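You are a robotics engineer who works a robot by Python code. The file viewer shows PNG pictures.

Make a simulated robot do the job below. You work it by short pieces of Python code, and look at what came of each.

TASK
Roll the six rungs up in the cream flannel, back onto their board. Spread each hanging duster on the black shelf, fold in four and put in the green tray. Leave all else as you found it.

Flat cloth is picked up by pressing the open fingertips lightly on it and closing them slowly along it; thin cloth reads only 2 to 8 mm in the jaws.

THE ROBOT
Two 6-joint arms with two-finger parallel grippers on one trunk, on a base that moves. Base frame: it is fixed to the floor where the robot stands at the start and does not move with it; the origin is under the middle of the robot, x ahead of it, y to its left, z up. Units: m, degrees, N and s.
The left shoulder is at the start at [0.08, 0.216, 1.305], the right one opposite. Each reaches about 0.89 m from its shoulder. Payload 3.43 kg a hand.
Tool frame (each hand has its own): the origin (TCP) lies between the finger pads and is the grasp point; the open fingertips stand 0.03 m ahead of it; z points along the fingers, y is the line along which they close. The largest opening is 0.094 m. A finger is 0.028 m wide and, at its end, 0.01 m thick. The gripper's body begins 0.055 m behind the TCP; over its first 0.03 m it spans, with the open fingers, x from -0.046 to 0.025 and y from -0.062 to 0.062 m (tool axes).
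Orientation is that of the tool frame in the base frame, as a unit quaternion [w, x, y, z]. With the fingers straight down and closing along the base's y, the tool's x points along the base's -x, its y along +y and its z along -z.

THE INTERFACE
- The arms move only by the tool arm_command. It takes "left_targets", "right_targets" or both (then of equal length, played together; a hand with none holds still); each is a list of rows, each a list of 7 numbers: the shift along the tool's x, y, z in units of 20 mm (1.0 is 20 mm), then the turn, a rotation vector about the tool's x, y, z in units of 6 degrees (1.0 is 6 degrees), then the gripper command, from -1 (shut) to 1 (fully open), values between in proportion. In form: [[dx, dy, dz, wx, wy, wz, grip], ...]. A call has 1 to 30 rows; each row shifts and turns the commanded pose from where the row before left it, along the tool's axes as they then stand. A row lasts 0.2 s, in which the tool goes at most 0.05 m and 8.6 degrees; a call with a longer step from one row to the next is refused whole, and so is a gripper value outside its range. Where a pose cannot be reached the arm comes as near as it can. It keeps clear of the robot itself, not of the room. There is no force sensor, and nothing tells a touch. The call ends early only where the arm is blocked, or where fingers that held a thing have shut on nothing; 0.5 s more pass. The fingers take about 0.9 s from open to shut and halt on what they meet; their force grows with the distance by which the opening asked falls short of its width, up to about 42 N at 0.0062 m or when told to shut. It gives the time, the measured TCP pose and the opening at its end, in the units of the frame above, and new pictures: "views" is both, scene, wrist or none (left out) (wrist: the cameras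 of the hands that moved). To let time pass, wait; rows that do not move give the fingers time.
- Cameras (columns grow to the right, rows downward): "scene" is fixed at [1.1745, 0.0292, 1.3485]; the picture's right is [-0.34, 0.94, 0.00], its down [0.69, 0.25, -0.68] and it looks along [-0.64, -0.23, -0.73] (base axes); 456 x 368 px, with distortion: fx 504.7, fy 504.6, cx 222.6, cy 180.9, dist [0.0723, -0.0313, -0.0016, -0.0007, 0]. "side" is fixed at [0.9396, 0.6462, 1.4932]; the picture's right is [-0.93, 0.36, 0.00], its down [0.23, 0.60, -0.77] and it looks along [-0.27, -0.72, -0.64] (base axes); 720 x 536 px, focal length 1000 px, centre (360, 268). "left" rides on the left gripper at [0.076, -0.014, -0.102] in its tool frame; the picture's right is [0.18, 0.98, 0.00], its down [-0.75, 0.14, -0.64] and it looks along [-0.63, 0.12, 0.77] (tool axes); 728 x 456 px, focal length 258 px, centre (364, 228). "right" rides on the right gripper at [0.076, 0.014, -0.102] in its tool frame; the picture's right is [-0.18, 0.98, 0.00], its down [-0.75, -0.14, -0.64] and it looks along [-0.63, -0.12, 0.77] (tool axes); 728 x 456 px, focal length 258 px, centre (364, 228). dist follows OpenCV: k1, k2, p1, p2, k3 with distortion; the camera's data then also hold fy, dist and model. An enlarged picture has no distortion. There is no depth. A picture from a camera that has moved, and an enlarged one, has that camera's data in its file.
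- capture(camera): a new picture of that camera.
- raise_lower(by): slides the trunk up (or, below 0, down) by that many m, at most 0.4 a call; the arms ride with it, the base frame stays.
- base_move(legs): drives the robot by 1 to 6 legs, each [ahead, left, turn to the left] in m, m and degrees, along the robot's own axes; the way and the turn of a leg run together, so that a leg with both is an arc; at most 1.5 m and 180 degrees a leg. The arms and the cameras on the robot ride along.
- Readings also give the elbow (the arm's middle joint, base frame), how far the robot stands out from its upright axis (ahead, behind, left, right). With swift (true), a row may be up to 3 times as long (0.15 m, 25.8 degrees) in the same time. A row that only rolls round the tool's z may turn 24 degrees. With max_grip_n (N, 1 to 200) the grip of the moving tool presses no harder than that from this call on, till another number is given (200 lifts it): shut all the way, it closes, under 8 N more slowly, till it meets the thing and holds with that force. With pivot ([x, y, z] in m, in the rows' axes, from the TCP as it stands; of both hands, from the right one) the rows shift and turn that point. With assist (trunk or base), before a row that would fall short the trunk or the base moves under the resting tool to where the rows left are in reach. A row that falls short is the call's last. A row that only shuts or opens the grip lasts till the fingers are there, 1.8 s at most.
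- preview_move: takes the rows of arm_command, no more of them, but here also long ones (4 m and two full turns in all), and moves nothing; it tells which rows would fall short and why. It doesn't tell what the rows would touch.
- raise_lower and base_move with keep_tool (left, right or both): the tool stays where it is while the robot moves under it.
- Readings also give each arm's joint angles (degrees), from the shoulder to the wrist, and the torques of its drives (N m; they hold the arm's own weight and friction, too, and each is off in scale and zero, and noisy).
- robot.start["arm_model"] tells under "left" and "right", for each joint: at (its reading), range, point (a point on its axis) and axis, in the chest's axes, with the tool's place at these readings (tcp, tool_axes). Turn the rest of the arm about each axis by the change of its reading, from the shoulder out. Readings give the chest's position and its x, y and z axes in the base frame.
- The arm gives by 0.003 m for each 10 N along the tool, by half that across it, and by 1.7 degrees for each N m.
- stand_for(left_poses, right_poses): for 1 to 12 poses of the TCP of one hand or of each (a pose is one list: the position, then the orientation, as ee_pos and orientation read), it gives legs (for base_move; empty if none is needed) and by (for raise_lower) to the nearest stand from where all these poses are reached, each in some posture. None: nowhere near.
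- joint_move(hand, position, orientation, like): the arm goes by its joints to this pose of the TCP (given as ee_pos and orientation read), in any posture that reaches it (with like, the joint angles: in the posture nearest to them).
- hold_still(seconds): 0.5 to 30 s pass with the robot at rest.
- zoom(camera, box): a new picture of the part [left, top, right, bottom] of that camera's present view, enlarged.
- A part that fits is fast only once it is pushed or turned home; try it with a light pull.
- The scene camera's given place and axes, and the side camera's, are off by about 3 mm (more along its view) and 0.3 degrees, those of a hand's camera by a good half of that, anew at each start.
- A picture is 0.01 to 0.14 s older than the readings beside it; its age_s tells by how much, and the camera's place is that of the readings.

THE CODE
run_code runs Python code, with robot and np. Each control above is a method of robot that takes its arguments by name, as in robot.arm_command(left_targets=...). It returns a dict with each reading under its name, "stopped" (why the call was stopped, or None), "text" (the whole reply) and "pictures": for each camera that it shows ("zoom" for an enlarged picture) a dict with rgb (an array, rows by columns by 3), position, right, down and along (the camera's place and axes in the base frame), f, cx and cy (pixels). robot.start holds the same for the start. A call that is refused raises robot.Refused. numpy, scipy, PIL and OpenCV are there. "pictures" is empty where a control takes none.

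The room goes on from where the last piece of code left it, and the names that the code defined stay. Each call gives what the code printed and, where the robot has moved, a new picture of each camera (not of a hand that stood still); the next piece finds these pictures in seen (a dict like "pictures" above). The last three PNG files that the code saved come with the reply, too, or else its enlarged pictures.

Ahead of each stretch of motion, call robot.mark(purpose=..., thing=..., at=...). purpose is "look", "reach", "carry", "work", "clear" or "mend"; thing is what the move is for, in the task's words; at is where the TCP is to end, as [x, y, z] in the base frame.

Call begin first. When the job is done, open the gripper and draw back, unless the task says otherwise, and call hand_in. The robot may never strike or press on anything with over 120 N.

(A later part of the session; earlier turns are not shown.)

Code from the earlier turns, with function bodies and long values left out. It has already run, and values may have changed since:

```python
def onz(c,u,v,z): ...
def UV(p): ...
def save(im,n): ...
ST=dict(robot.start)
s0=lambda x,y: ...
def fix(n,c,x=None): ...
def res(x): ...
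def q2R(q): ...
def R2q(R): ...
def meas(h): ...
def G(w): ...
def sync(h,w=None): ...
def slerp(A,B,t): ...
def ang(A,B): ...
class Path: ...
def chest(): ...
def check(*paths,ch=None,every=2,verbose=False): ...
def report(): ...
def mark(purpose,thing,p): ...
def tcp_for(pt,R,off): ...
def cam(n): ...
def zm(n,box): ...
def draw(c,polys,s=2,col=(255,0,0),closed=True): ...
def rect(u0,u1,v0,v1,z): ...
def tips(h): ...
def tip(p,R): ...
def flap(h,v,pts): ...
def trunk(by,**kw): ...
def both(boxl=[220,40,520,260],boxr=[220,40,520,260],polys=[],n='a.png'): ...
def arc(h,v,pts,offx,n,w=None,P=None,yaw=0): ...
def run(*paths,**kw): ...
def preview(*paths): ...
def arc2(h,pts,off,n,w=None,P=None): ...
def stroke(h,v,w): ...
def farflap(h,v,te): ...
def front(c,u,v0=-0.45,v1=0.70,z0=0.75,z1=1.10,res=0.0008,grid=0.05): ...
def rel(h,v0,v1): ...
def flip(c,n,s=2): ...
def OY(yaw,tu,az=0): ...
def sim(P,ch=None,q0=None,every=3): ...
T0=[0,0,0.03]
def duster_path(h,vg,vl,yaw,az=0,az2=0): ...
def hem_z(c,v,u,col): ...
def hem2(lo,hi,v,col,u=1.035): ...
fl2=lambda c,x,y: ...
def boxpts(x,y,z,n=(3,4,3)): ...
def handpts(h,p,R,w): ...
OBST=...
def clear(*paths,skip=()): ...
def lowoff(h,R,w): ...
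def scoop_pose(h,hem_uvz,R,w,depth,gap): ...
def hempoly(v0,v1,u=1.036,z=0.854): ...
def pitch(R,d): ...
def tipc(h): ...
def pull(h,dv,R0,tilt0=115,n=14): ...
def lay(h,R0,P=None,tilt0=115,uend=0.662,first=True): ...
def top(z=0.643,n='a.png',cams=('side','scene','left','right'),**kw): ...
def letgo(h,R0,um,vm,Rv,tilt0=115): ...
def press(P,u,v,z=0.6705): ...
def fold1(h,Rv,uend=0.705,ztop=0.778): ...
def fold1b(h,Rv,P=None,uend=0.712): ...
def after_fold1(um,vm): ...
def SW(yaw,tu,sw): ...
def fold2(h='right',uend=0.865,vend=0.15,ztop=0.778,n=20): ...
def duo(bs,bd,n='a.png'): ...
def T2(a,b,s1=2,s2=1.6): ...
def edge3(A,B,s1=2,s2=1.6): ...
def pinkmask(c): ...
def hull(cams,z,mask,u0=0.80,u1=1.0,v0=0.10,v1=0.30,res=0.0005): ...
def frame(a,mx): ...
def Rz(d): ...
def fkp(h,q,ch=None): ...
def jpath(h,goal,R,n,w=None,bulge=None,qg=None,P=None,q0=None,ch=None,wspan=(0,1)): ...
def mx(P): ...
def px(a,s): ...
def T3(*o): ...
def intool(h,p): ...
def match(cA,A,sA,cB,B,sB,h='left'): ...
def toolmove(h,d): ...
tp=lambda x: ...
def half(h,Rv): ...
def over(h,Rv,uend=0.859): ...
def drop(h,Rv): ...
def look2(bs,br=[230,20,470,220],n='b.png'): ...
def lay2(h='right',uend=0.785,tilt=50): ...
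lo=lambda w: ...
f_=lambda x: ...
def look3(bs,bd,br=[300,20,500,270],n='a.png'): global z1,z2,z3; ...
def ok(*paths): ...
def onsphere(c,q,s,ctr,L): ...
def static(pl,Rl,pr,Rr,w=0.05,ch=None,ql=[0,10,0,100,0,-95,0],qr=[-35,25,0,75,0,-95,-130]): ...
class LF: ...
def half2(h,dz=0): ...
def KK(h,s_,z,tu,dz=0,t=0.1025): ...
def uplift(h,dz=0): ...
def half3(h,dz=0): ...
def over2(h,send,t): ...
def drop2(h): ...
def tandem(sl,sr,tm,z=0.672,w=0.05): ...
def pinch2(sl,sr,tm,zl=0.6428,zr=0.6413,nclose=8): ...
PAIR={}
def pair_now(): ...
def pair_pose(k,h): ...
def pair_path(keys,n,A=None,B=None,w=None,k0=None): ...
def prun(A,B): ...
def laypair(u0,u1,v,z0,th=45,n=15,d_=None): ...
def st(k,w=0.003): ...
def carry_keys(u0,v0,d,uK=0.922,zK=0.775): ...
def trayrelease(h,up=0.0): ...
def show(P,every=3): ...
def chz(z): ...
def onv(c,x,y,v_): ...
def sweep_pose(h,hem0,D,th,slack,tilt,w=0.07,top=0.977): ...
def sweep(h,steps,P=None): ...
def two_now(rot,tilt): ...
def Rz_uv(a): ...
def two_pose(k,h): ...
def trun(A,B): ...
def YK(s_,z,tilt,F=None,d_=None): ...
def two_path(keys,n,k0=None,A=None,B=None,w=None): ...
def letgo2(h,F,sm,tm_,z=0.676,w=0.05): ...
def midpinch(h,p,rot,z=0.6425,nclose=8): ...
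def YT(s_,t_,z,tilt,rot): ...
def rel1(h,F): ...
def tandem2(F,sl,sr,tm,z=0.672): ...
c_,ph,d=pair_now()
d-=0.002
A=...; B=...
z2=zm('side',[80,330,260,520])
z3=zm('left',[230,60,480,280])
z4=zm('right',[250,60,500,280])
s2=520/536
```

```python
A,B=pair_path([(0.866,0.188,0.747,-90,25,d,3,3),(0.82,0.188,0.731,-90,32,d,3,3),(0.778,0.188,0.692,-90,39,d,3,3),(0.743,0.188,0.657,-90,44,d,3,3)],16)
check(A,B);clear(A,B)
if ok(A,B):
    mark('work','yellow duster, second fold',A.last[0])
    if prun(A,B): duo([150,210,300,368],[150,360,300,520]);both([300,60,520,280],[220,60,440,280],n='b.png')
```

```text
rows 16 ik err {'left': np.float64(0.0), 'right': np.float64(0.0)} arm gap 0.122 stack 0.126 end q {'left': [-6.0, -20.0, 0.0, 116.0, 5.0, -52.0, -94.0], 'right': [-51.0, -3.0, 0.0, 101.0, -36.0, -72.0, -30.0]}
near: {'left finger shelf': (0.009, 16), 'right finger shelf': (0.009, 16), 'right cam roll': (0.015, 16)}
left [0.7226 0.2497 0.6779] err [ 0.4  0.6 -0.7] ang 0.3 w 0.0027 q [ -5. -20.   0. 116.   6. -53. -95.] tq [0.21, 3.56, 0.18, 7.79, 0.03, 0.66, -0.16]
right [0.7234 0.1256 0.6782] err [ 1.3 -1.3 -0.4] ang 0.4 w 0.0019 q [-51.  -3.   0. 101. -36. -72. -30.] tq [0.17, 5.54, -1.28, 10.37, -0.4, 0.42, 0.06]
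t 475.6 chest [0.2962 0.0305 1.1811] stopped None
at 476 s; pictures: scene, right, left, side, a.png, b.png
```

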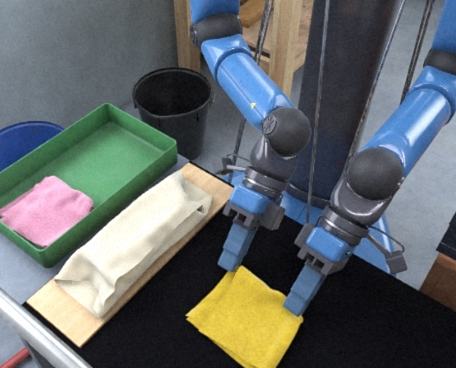

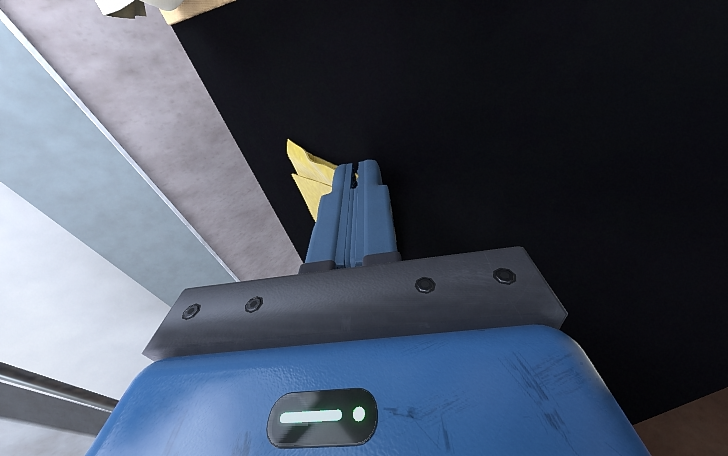

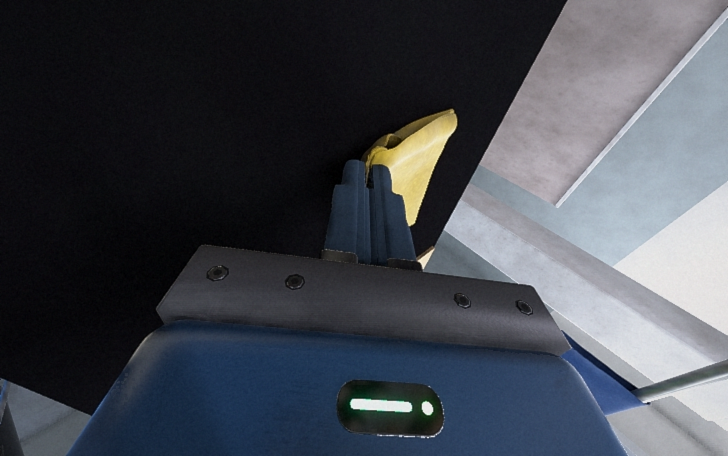

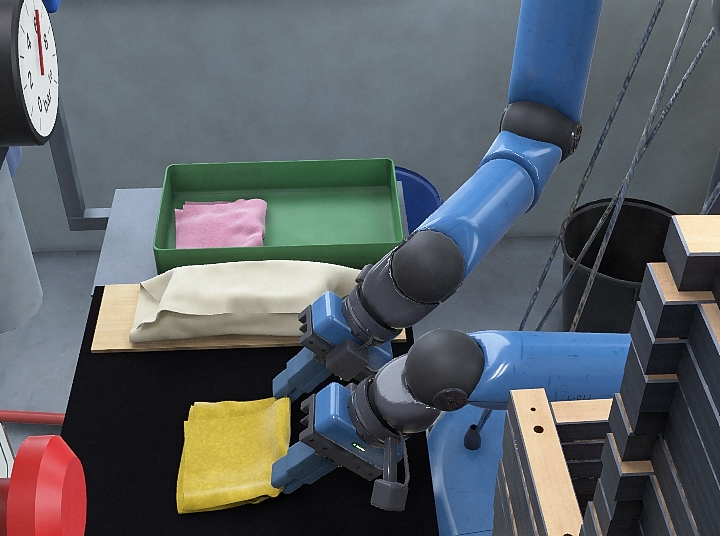

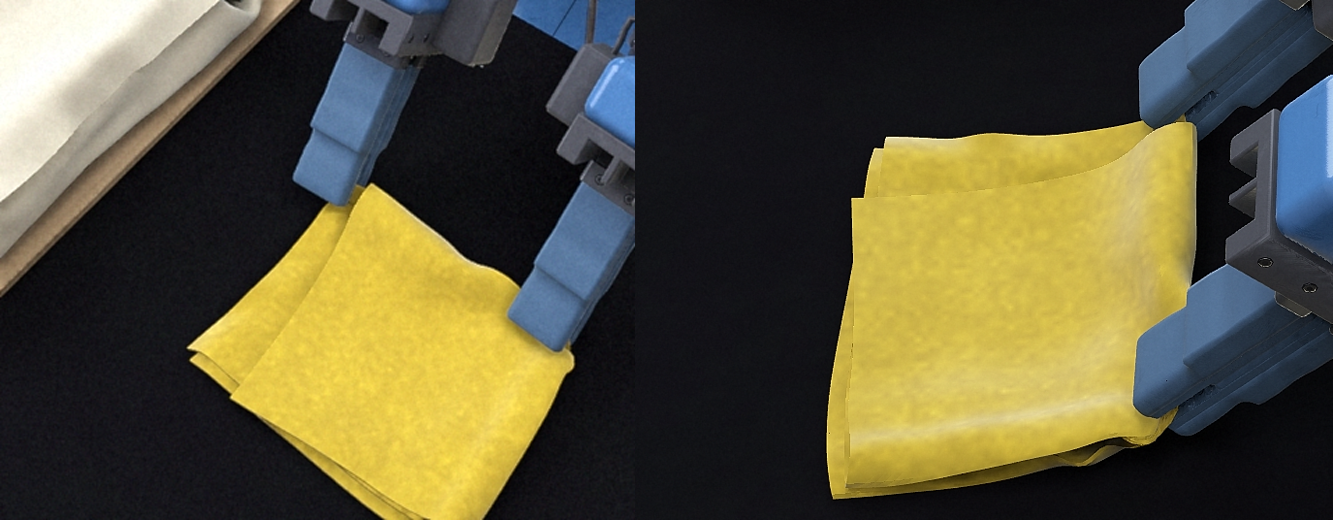

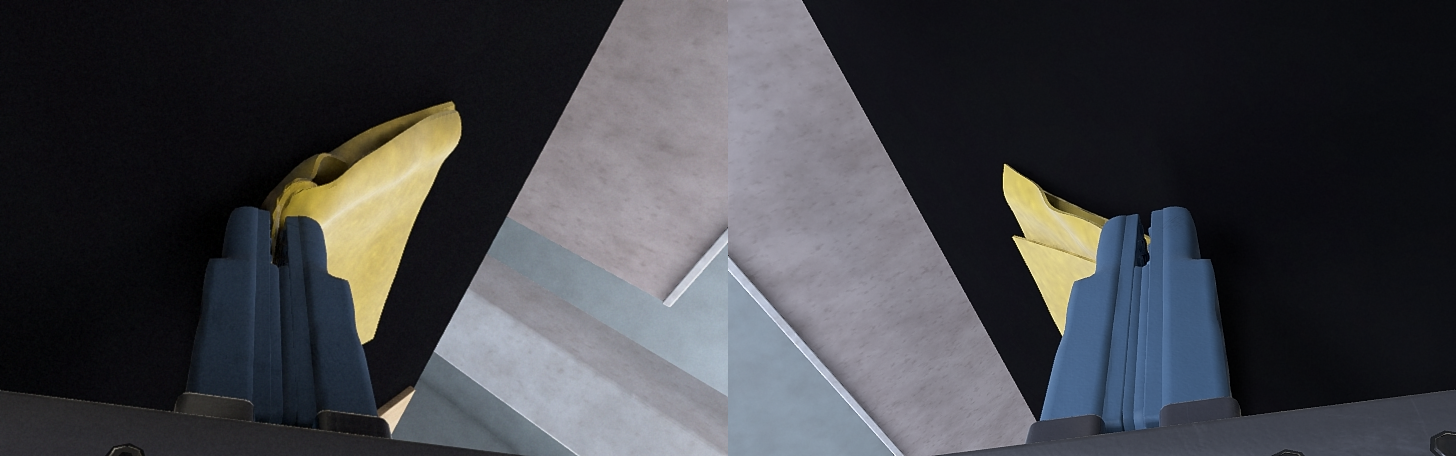

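```python
cs=cam('side');print([UV(onz(cs,x,y,0.645)).round(3) for x,y in [(178,512),(185,421),(194,402)]])
def carry2(u0,v0,d,v=-0.225): return [(u0+0.032,v0-0.002,0.715,-90,40,d,3,3),(u0+0.065,v0-0.025,0.79,-90,33,d,3,3),(0.84,0.075,0.836,-90,29,d,3,3),(0.878,-0.05,0.842,-90,29,d,3,3),(0.925,-0.172,0.822,-90,30,d,3,3),(0.946,v+0.003,0.787,-90,32,d,3,3),(0.945,v,0.757,-90,32,d,3,3)]
A,B=pair_path(carry2(0.743,0.188,d),30)
check(A,B);clear(A,B);print(mx(A),mx(B))
if ok(A,B):
    mark('carry','yellow duster, folded in four, to the green tray',A.last[0])
    if prun(A,B):
        duo([0,150,130,280],[80,130,260,280]);both([230,60,480,280],[250,60,500,280],n='b.png')
```

```text
[array([0.847, 0.276, 0.645]), array([0.851, 0.153, 0.645]), array([0.843, 0.124, 0.645])]
rows 30 ik err {'left': np.float64(0.0), 'right': np.float64(0.0)} arm gap 0.122 stack 0.126 end q {'left': [-48.0, 51.0, 0.0, 41.0, -20.0, -66.0, -46.0], 'right': [24.0, 16.0, 0.0, 101.0, 12.0, -87.0, -105.0]}
near: {'left finger shelf': (0.009, 0), 'right finger shelf': (0.009, 0), 'right cam roll': (0.015, 0)}
(np.float64(0.027), np.float64(1.8)) (np.float64(0.027), np.float64(1.8))
left [ 0.9285 -0.1645  0.7819] err [-0.6 -0.6 -0.5] ang 0.4 w 0.0027 q [-48.  51.   0.  41. -19. -66. -46.] tq [0.12, 22.67, -0.2, 7.9, -0.39, 0.28, -0.21]
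right [ 0.9302 -0.2884  0.7806] err [ 1.1 -2.3 -1.8] ang 0.2 w 0.0019 q [  24.   16.    0.  100.   12.  -87. -105.] tq [-0.55, 10.06, -1.39, 10.28, 0.34, 0.64, 0.14]
t 482.2 chest [0.2964 0.0303 1.1811] stopped None
at 483 s; pictures: scene, right, left, side, a.png, b.png
```

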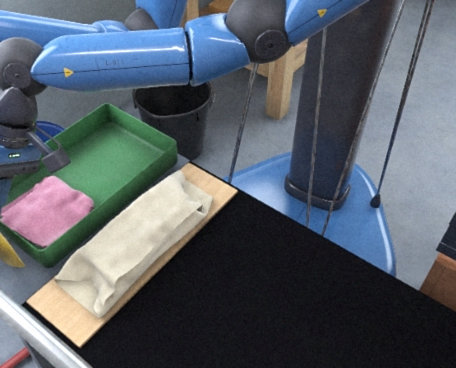

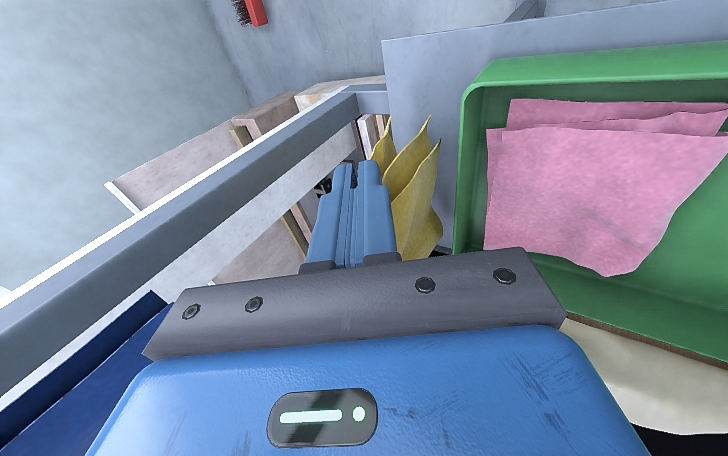

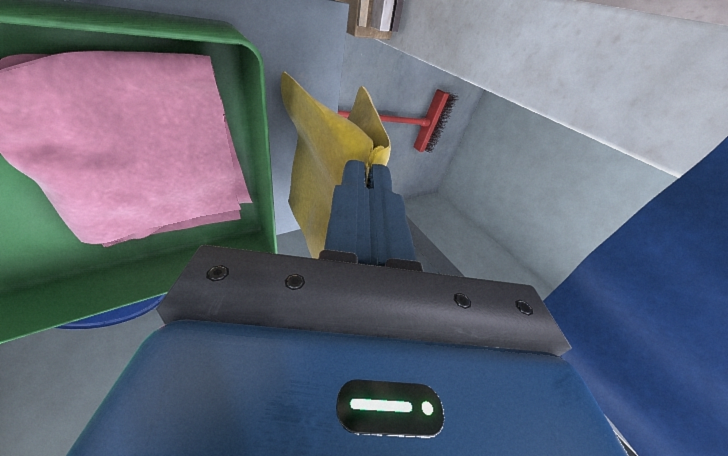

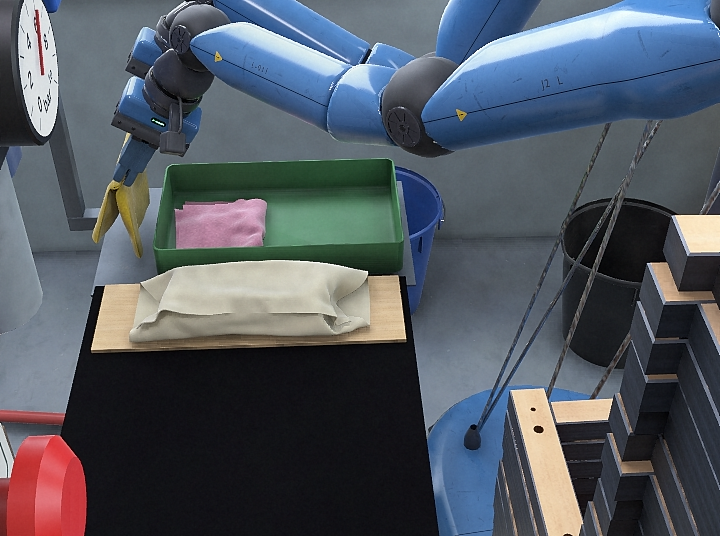

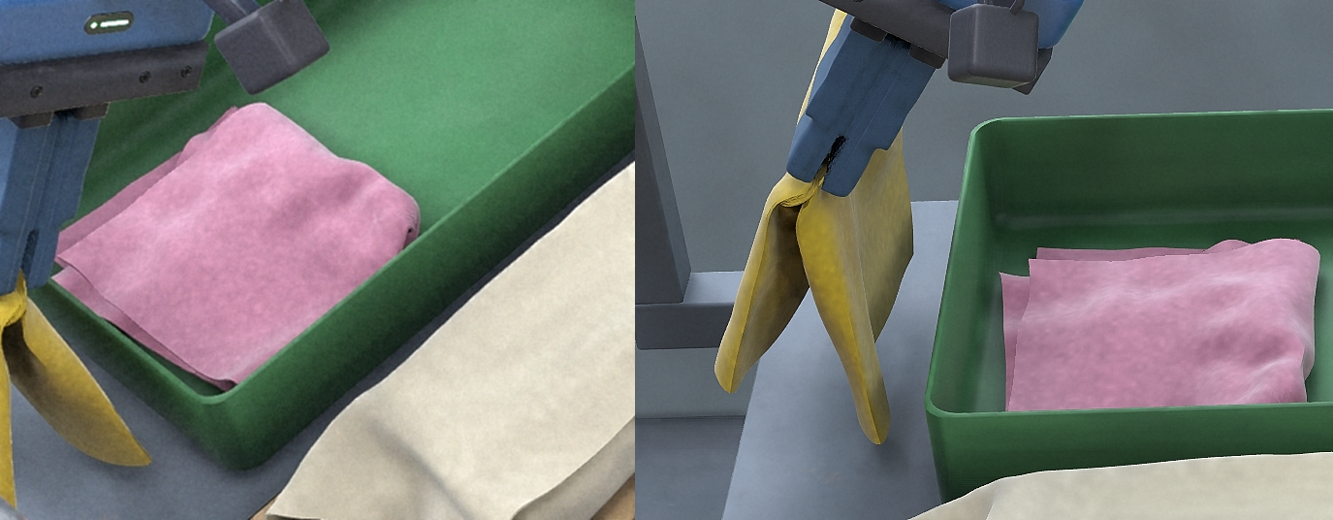

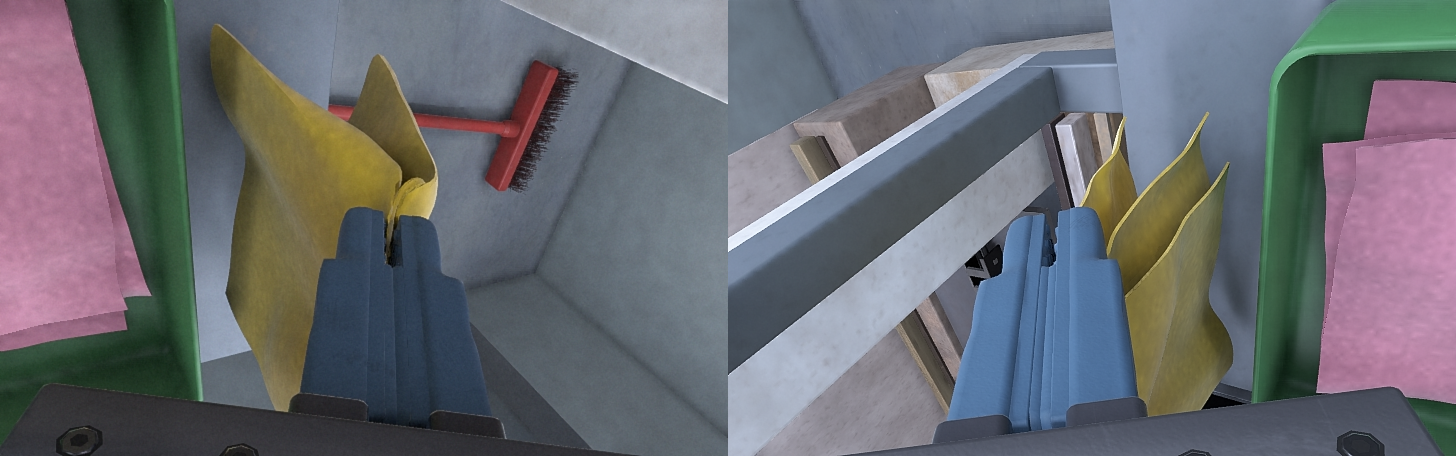

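```python
v=-0.225
A,B=pair_path([(0.922,v,0.739,-90,32,d,3,3),(0.895,v,0.722,-90,32,d,3,3),(0.862,v,0.70,-90,31,d,3,3),(0.827,v,0.676,-90,28,d,3,3),(0.79,v,0.661,-90,24,d,3,3)],17)
check(A,B);clear(A,B)
if ok(A,B):
    mark('carry','yellow duster, folded in four, into the green tray',A.last[0])
    if prun(A,B):
        duo([0,130,130,270],[140,130,330,280]);both([250,60,560,270],[190,60,500,270],n='b.png')
```

```text
rows 17 ik err {'left': np.float64(0.0), 'right': np.float64(0.0)} arm gap 0.122 stack 0.149 end q {'left': [-57.0, 30.0, 0.0, 64.0, -16.0, -77.0, -40.0], 'right': [30.0, -5.0, 0.0, 113.0, 12.0, -86.0, -112.0]}
near: {'left finger tleft': (0.028, 16), 'left finger pinkpack': (0.011, 17), 'right finger tright': (0.009, 17), 'right finger pinkpack': (0.013, 17)}
left [ 0.7771 -0.1631  0.6879] err [-0.7  0.8 -0.5] ang 0.2 w 0.0027 q [-57.  30.   0.  65. -16. -77. -40.] tq [-0.05, 17.67, -0.11, 7.44, -0.44, 0.17, -0.17]
right [ 0.779  -0.2878  0.6869] err [ 1.1 -1.7 -1.5] ang 0.2 w 0.0019 q [  30.   -5.    0.  112.   12.  -86. -112.] tq [-0.08, 5.01, -1.15, 9.84, 0.34, 0.59, 0.09]
t 486.5 chest [0.2963 0.0304 1.1811] stopped None
at 487 s; pictures: scene, right, left, side, a.png, b.png
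```

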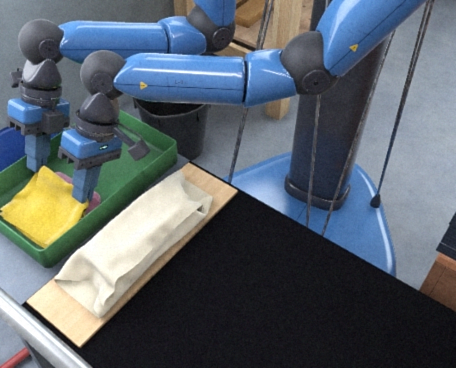

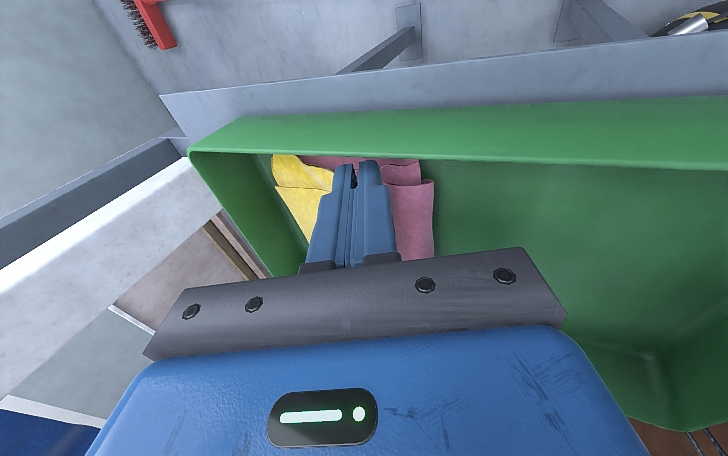

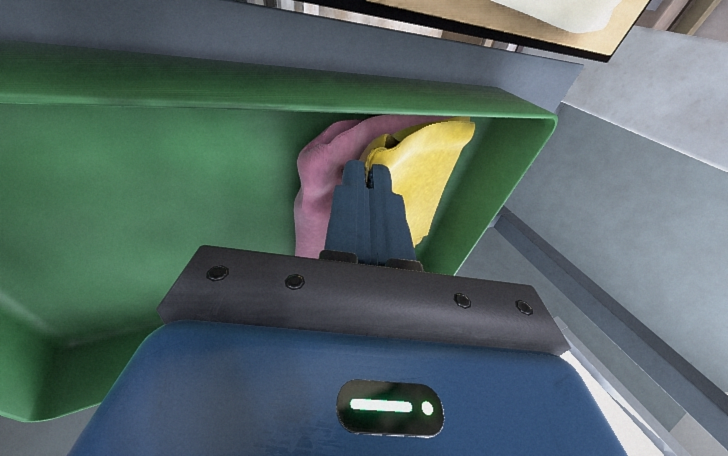

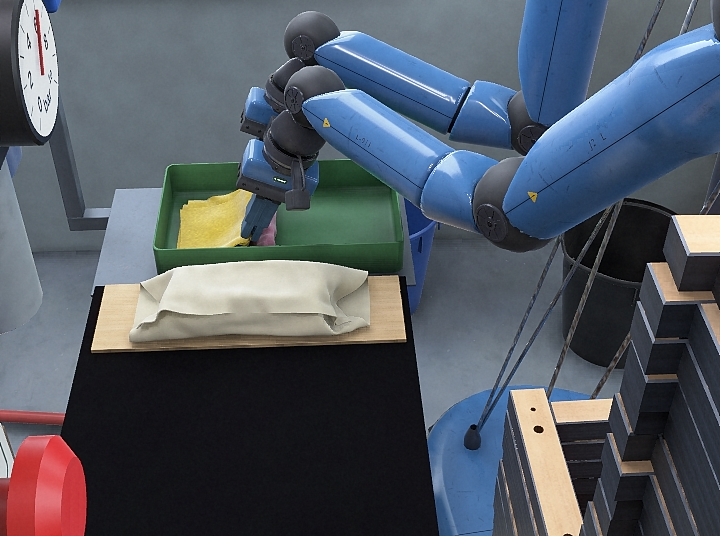

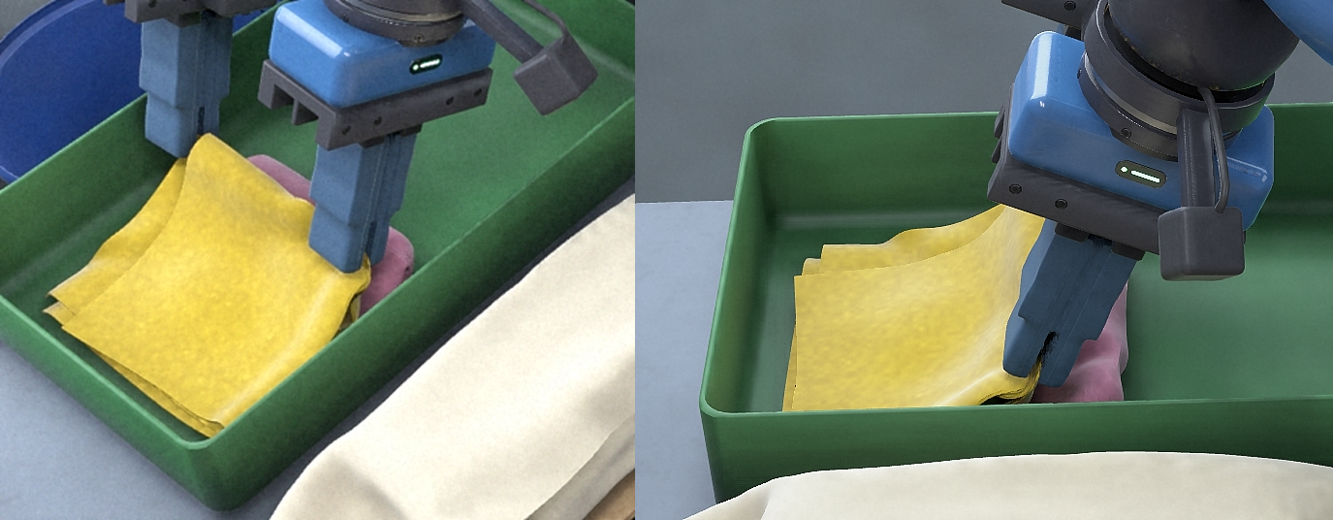

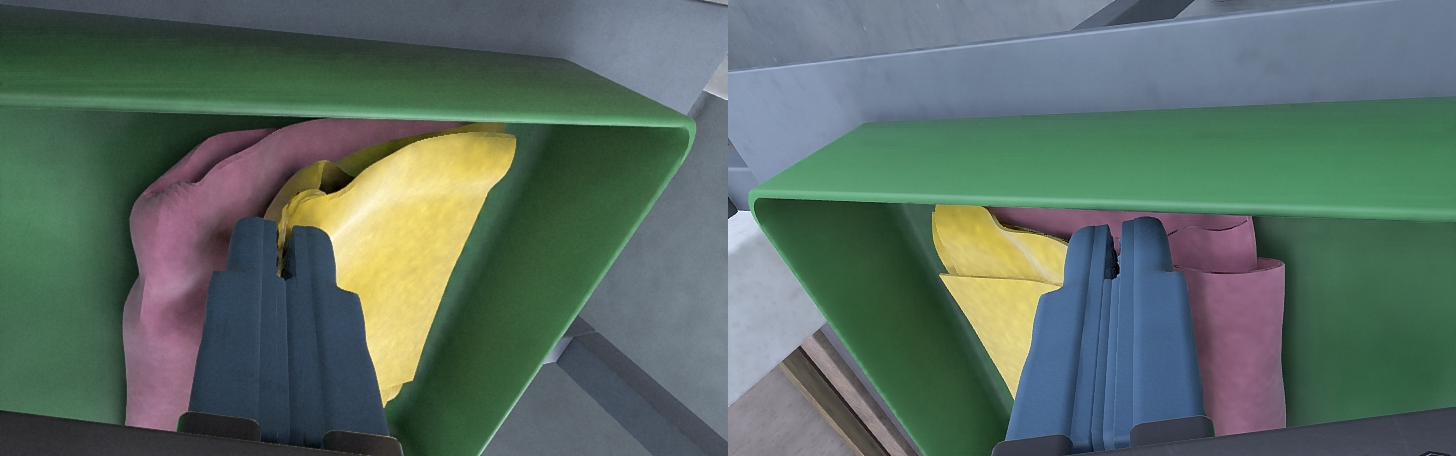

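```python
A,B=trayrelease('left',0.001),trayrelease('right',0.001);check(A,B);clear(A,B)
if ok(A,B):
    mark('clear','yellow duster, let go in the green tray',A.last[0]);run(A,B)
    duo([0,130,130,270],[140,130,330,280]);both([250,60,560,270],[190,60,500,270],n='b.png')
```

```text
rows 8 ik err {'left': np.float64(0.0), 'right': np.float64(0.0)} arm gap 0.122 stack 0.149 end q {'left': [-56.0, 33.0, 0.0, 73.0, -14.0, -90.0, -44.0], 'right': [29.0, 0.0, 0.0, 121.0, 11.0, -102.0, -108.0]}
near: {'left finger tleft': (0.028, 0), 'left finger pinkpack': (0.01, 1), 'right finger tright': (0.009, 0), 'right finger pinkpack': (0.011, 1)}
left [ 0.78   -0.1632  0.7598] err [-1.3  0.7 -0.2] ang 0.3 w 0.0536 q [-56.  33.   0.  74. -13. -90. -44.] tq [-0.57, 18.44, 0.05, 7.41, -0.38, 0.31, -0.08]
right [ 0.7831 -0.2881  0.7592] err [ 1.8 -2.1 -0.8] ang 0.2 w 0.0541 q [  29.    1.    0.  120.   11. -102. -109.] tq [-0.41, 5.53, -1.08, 9.11, 0.43, 0.54, 0.05]
t 488.8 chest [0.2965 0.0303 1.1811] stopped None
at 489 s; pictures: scene, right, left, side, a.png, b.png
```

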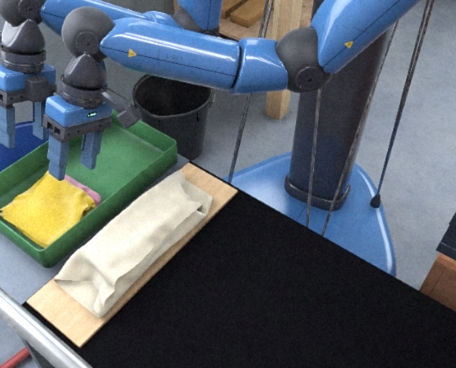

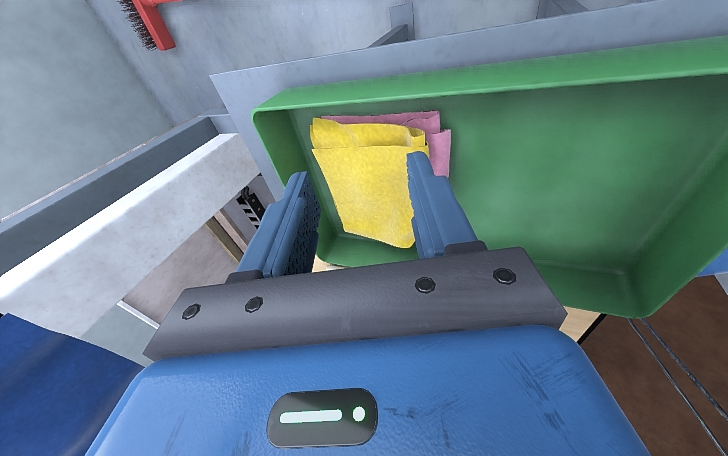

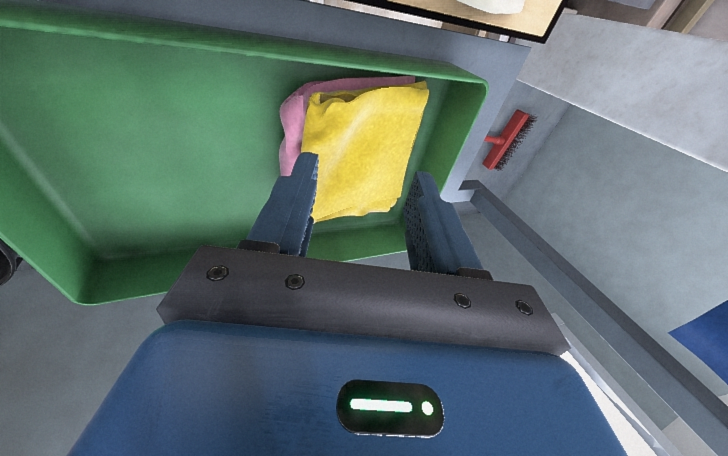

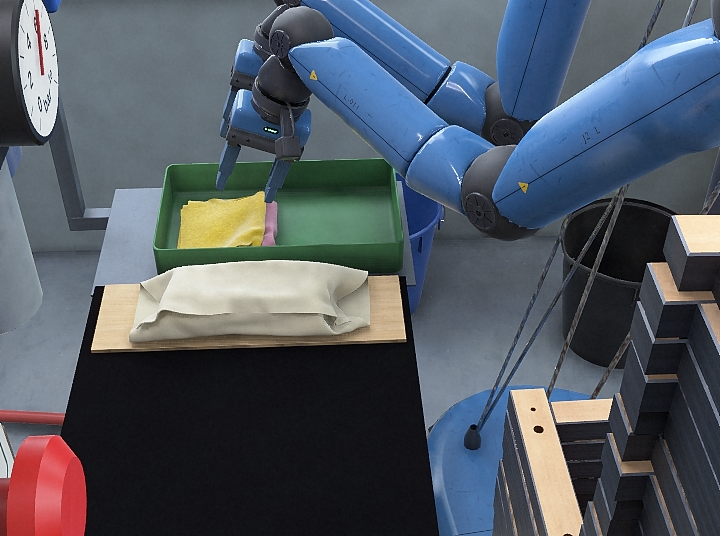

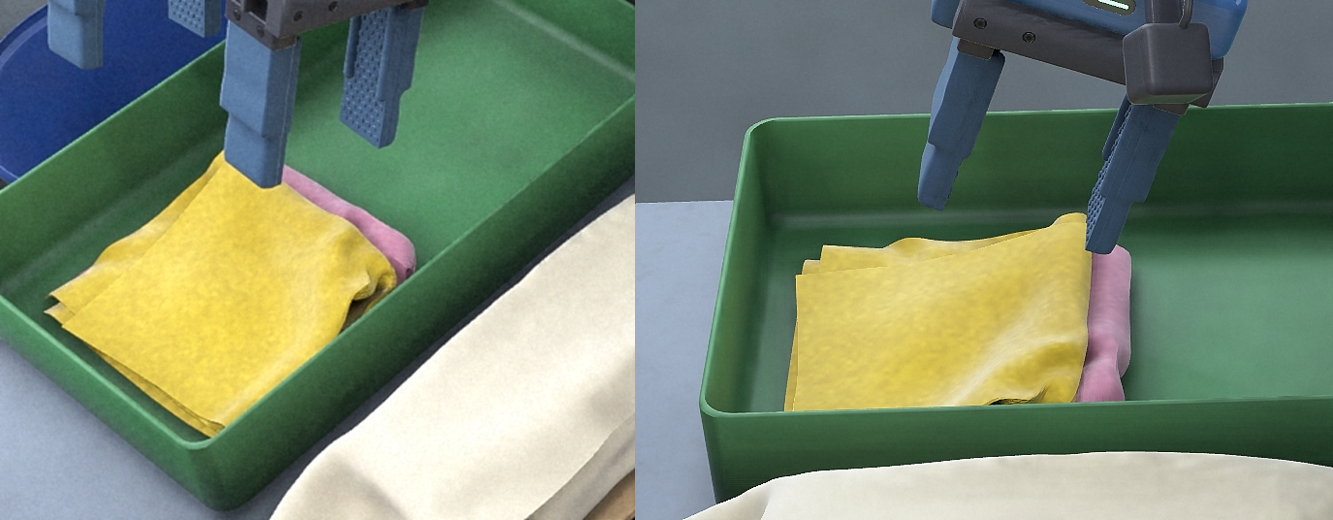

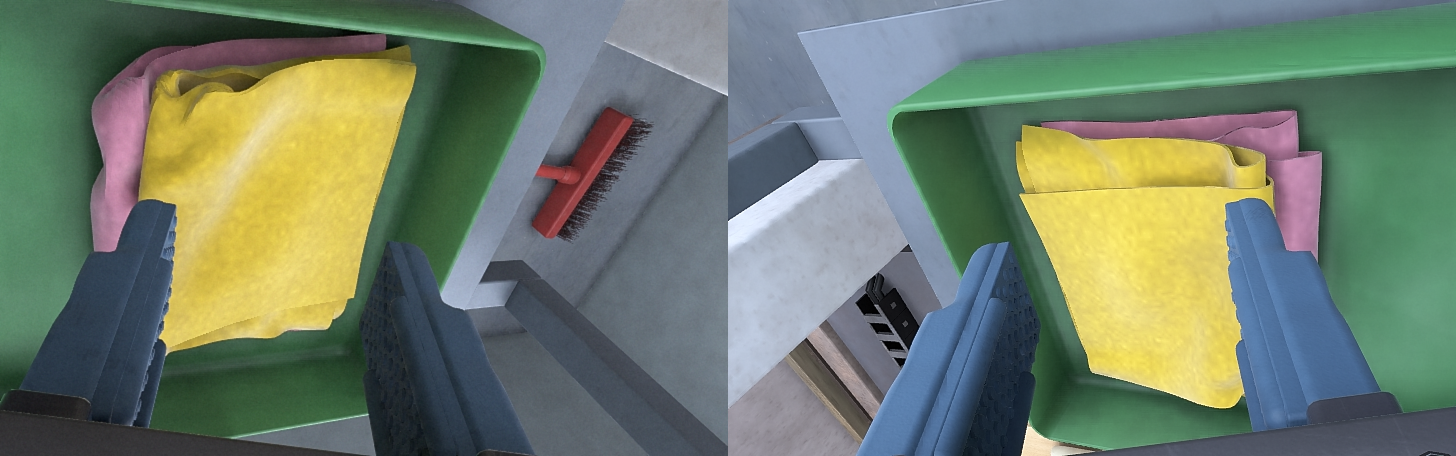

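```python
z2=zm('side',[140,130,330,280]);z3=zm('left',[250,60,560,270]);z4=zm('right',[190,60,500,270]);z1=zm('scene',[0,130,130,270])
print('yellow top corner',T3((z2,(795-636,277),520/536),(z3,(355,298),1),(z4,(1019-728,194),1)))
print('yellow fold right',T3((z2,(1080-636,215),520/536),(z4,(1268-728,180),1)))
print('yellow far left',T3((z1,(218,428),520/373),(z3,(414,64),1)))
print('pink fold right',T3((z2,(1128-636,250),520/536),(z4,(1322-728,153),1)))
OBST['pinkpack']=(0.75,0.90,-0.285,-0.135,0.6,0.668);OBST['dusters']=(1.025,1.065,-0.245,0.0,0.85,0.98)
hl,hr=np.array([1.035,-0.032,0.851]),np.array([1.033,-0.217,0.854])
for swl,swr in [(0,-22),(-8,-18),(-10,-15),(-5,-15)]:
  for cz in (1.14,):
    RL,RR=SW(-90,115,swl),SW(90,115,swr);a=(scoop_pose('left',hl,RL,0.07,0.024,0.005),RL,0);b=(scoop_pose('right',hr,RR,0.07,0.024,0.005),RR,0)
    print(swl,swr,cz,end=' ');static(tp(a),RL,tp(b),RR,w=0.07,ch=chz(cz),ql=[-30,30,0,50,-130,-40,40],qr=[0,20,0,80,-140,-30,60])
```

```text
yellow top corner (array([ 0.8939, -0.2569,  0.6359]), [0.0004, 0.0012, 0.0009])
yellow fold right (array([ 0.7743, -0.2705,  0.6531]), [0.0016, 0.0016])
yellow far left (array([ 0.8845, -0.1409,  0.6386]), [0.0064, 0.0064])
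pink fold right (array([ 0.7566, -0.2714,  0.6341]), [0.0005, 0.0005])
0 -22 1.14 L [ -38.   38.    0.   42. -140.  -46.   45.] 0.0 R [   3.   14.    0.   83. -124.  -32.   36.] 0.0 armgap 0.106 hands 0.025 wristL [ 0.83 -0.03  0.79] wristR [ 0.84 -0.14  0.8 ]
-8 -18 1.14 L [ -35.   35.    0.   49. -150.  -37.   53.] 0.0 R [   4.   13.    0.   84. -130.  -27.   42.] 0.0 armgap 0.147 hands 0.069 wristL [ 0.83 -0.    0.79] wristR [ 0.84 -0.15  0.8 ]
-10 -15 1.14 L [ -34.   34.    0.   50. -153.  -35.   56.] 0.0 R [   6.   12.    0.   84. -137.  -24.   49.] 0.0 armgap 0.164 hands 0.081 wristL [0.83 0.   0.79] wristR [ 0.84 -0.16  0.79]
-5 -15 1.14 L [ -36.   36.    0.   46. -146.  -40.   50.] 0.0 R [   6.   12.    0.   84. -137.  -24.   49.] 0.0 armgap 0.148 hands 0.072 wristL [ 0.83 -0.01  0.79] wristR [ 0.84 -0.16  0.79]
at 489 s; pictures: 744_zoom.png, 745_zoom.png, 746_zoom.png
```

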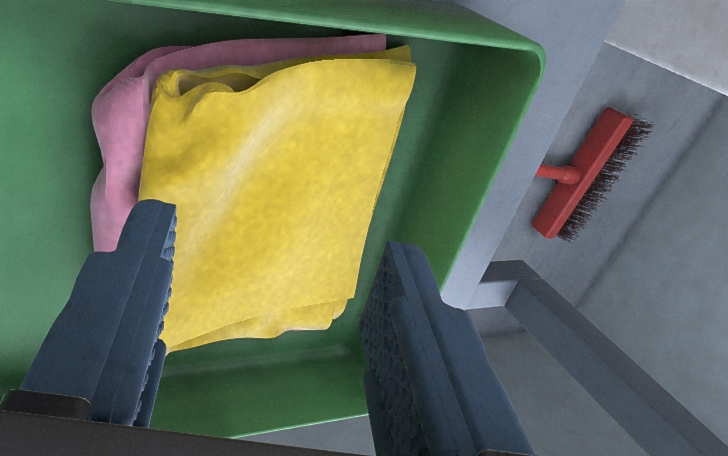

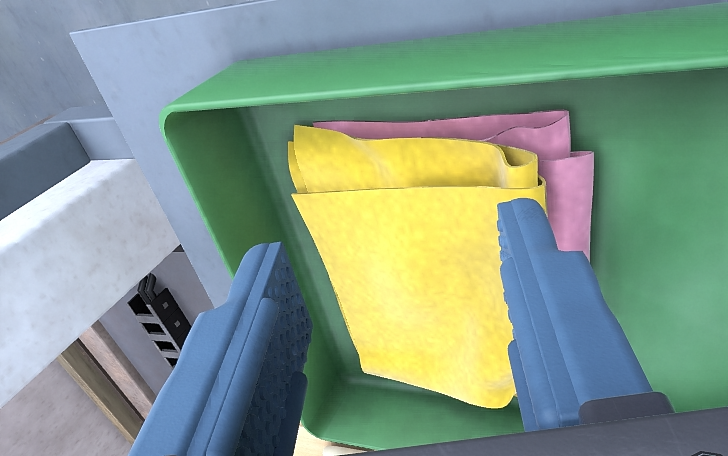

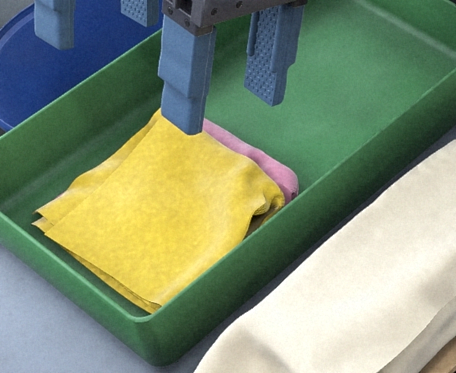

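```python
SWV={'left':(-90,-3),'right':(90,-16)};RL,RR=SW(-90,115,-3),SW(90,115,-16)
def prepose(h,hem,R): return scoop_pose(h,hem,R,0.07,-0.012,0.010)+[-0.032,0,0]
gl=prepose('left',hl,RL)+[0,0,0.04];gr=prepose('right',hr,RR)+[0,0,0.04]
el=tp((gl,RL,0));er=tp((gr,RR,0));print(el,er)
A=arc2('left',[(0.835,-0.125,0.785,SW(-90,45,-1)),(0.90,-0.07,0.85,SW(-90,80,-3)),(*el,RL)],T0,18,w=0.07)
B=arc2('right',[(0.835,-0.265,0.785,SW(90,45,-8)),(0.90,-0.235,0.85,SW(90,80,-17)),(*er,RR)],T0,18,w=0.07)
sim(A);sim(B);check(A,B);clear(A,B);print(mx(A),mx(B),ok(A,B))
```

```text
[ 0.9816 -0.0314  0.9086] [ 0.98   -0.2137  0.9118]
   0 [ 0.781 -0.164  0.76 ] [-56.  33.   0.  73. -14. -90. -44.] 0.0 elbow [0.5  0.08 0.9 ]
   3 [ 0.795 -0.146  0.782] [-56.  29.   0.  81. -22. -87. -45.] 0.0 elbow [0.48 0.1  0.88]
   6 [ 0.818 -0.12   0.811] [-57.  24.   0.  88. -34. -78. -44.] 0.0 elbow [0.47 0.12 0.86]
   9 [ 0.847 -0.087  0.839] [-54.  17.   0.  92. -48. -61. -40.] 0.0 elbow [0.45 0.15 0.85]
   12 [ 0.885 -0.06   0.863] [-50.  15.   0.  87. -71. -42. -23.] 0.0 elbow [0.45 0.17 0.84]
   15 [ 0.925 -0.041  0.883] [ -44.   19.    0.   75. -108.  -35.   12.] 0.0 elbow [0.47 0.16 0.85]
   18 [ 0.954 -0.03   0.896] [ -40.   25.    0.   61. -137.  -41.   40.] 0.0 elbow [0.51 0.15 0.87]
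left max step [ 2.  2.  0.  5. 13.  7. 13.] err 0.0 J5 -137.0 -14.0 J7 -45.0 40.0
   0 [ 0.781 -0.286  0.76 ] [  29.    0.    0.  121.   11. -102. -108.] 0.0 elbow [ 0.44 -0.19  0.82]
   3 [ 0.796 -0.275  0.782] [  25.   -4.    0.  126.    8.  -91. -105.] 0.0 elbow [ 0.41 -0.18  0.82]
   6 [ 0.818 -0.258  0.811] [ 18.  -9.   0. 130.  -0. -72. -97.] 0.0 elbow [ 0.38 -0.17  0.82]
   9 [ 0.849 -0.238  0.839] [ 10. -12.   0. 126. -15. -47. -80.] 0.0 elbow [ 0.36 -0.17  0.82]
   12 [ 0.887 -0.221  0.865] [  5. -10.   0. 117. -46. -27. -47.] 0.0 elbow [ 0.38 -0.17  0.82]
   15 [ 0.926 -0.211  0.885] [   4.   -4.    0.  104. -100.  -20.   10.] 0.0 elbow [ 0.42 -0.17  0.82]
   18 [ 0.954 -0.205  0.9  ] [   3.    3.    0.   93. -134.  -27.   45.] 0.0 elbow [ 0.46 -0.17  0.82]
right max step [ 3.  2.  0.  4. 20.  8. 21.] err 0.0 J5 -134.0 11.0 J7 -108.0 45.0
rows 18 ik err {'left': np.float64(0.0), 'right': np.float64(0.0)} arm gap 0.108 stack 0.145 end q {'left': [-40.0, 25.0, 0.0, 61.0, -137.0, -41.0, 40.0], 'right': [3.0, 3.0, 0.0, 93.0, -134.0, -27.0, 45.0]}
near: {'left finger dusters': (0.024, 18), 'right finger dusters': (0.023, 18)}
(np.float64(0.018), np.float64(6.6)) (np.float64(0.016), np.float64(6.9)) True
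at 489 s; pictures: scene, side
```

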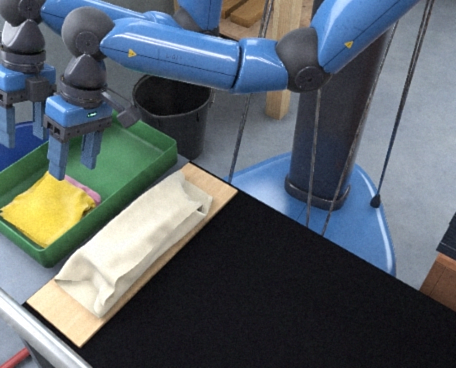

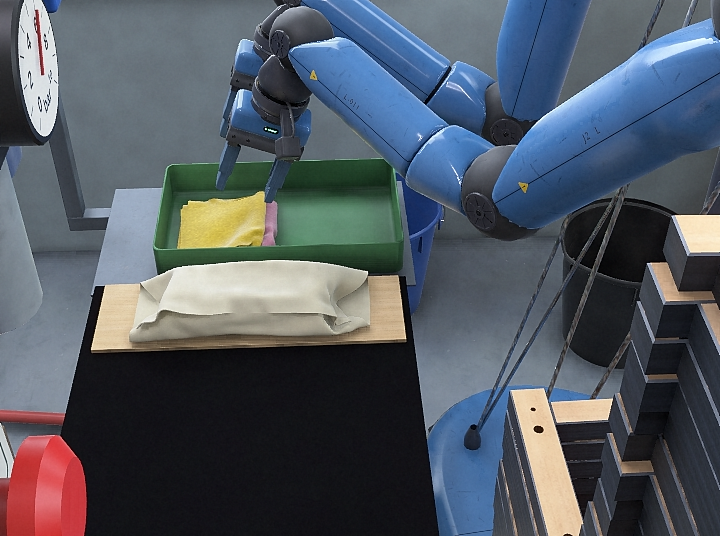

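```python
mark('reach','blue duster, front hem',gl)
if run(A,B):
    hzL,hzR=zm('left',[230,30,560,270]),zm('right',[170,30,500,270])
    mark('reach','blue duster, front hem',gl-[0,0,0.04]);trunk(-0.04)
    lzL,lzR=zm('left',[230,30,560,270]),zm('right',[170,30,500,270])
    save(np.vstack([np.hstack([hzL['rgb'],hzR['rgb']]),np.hstack([lzL['rgb'],lzR['rgb']])]),'a.png')
```

```text
left [ 0.9545 -0.0298  0.8954] err [ 0.1  0.1 -0.5] ang 0.3 w 0.0695 q [ -40.   25.    0.   61. -137.  -40.   39.] tq [-0.34, 16.25, -0.08, 8.46, -0.57, -0.77, -0.14]
right [ 0.9561 -0.2077  0.8986] err [ 2.2 -2.2 -1. ] ang 0.4 w 0.07 q [   4.    3.    0.   93. -133.  -27.   45.] tq [-0.81, 7.13, -1.17, 11.44, -0.11, -0.56, 0.05]
t 492.8 chest [0.2966 0.0305 1.1811] stopped None
left [ 0.9542 -0.0296  0.856 ] err [-0.3  0.2 -0.5] ang 0.4 w 0.0695 q [ -40.   25.    0.   61. -136.  -40.   39.] tq [0.66, 16.44, 0.09, 7.8, -0.72, -0.82, -0.09]
right [ 0.9558 -0.2079  0.8591] err [ 2.  -2.4 -1.1] ang 0.4 w 0.07 q [   4.    3.    0.   93. -133.  -27.   45.] tq [-1.12, 7.45, -1.34, 10.51, -0.26, -0.84, 0.16]
t 493.9 chest [0.2961 0.0304 1.1417] stopped None
at 494 s; pictures: scene, right, left, side, a.png
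```

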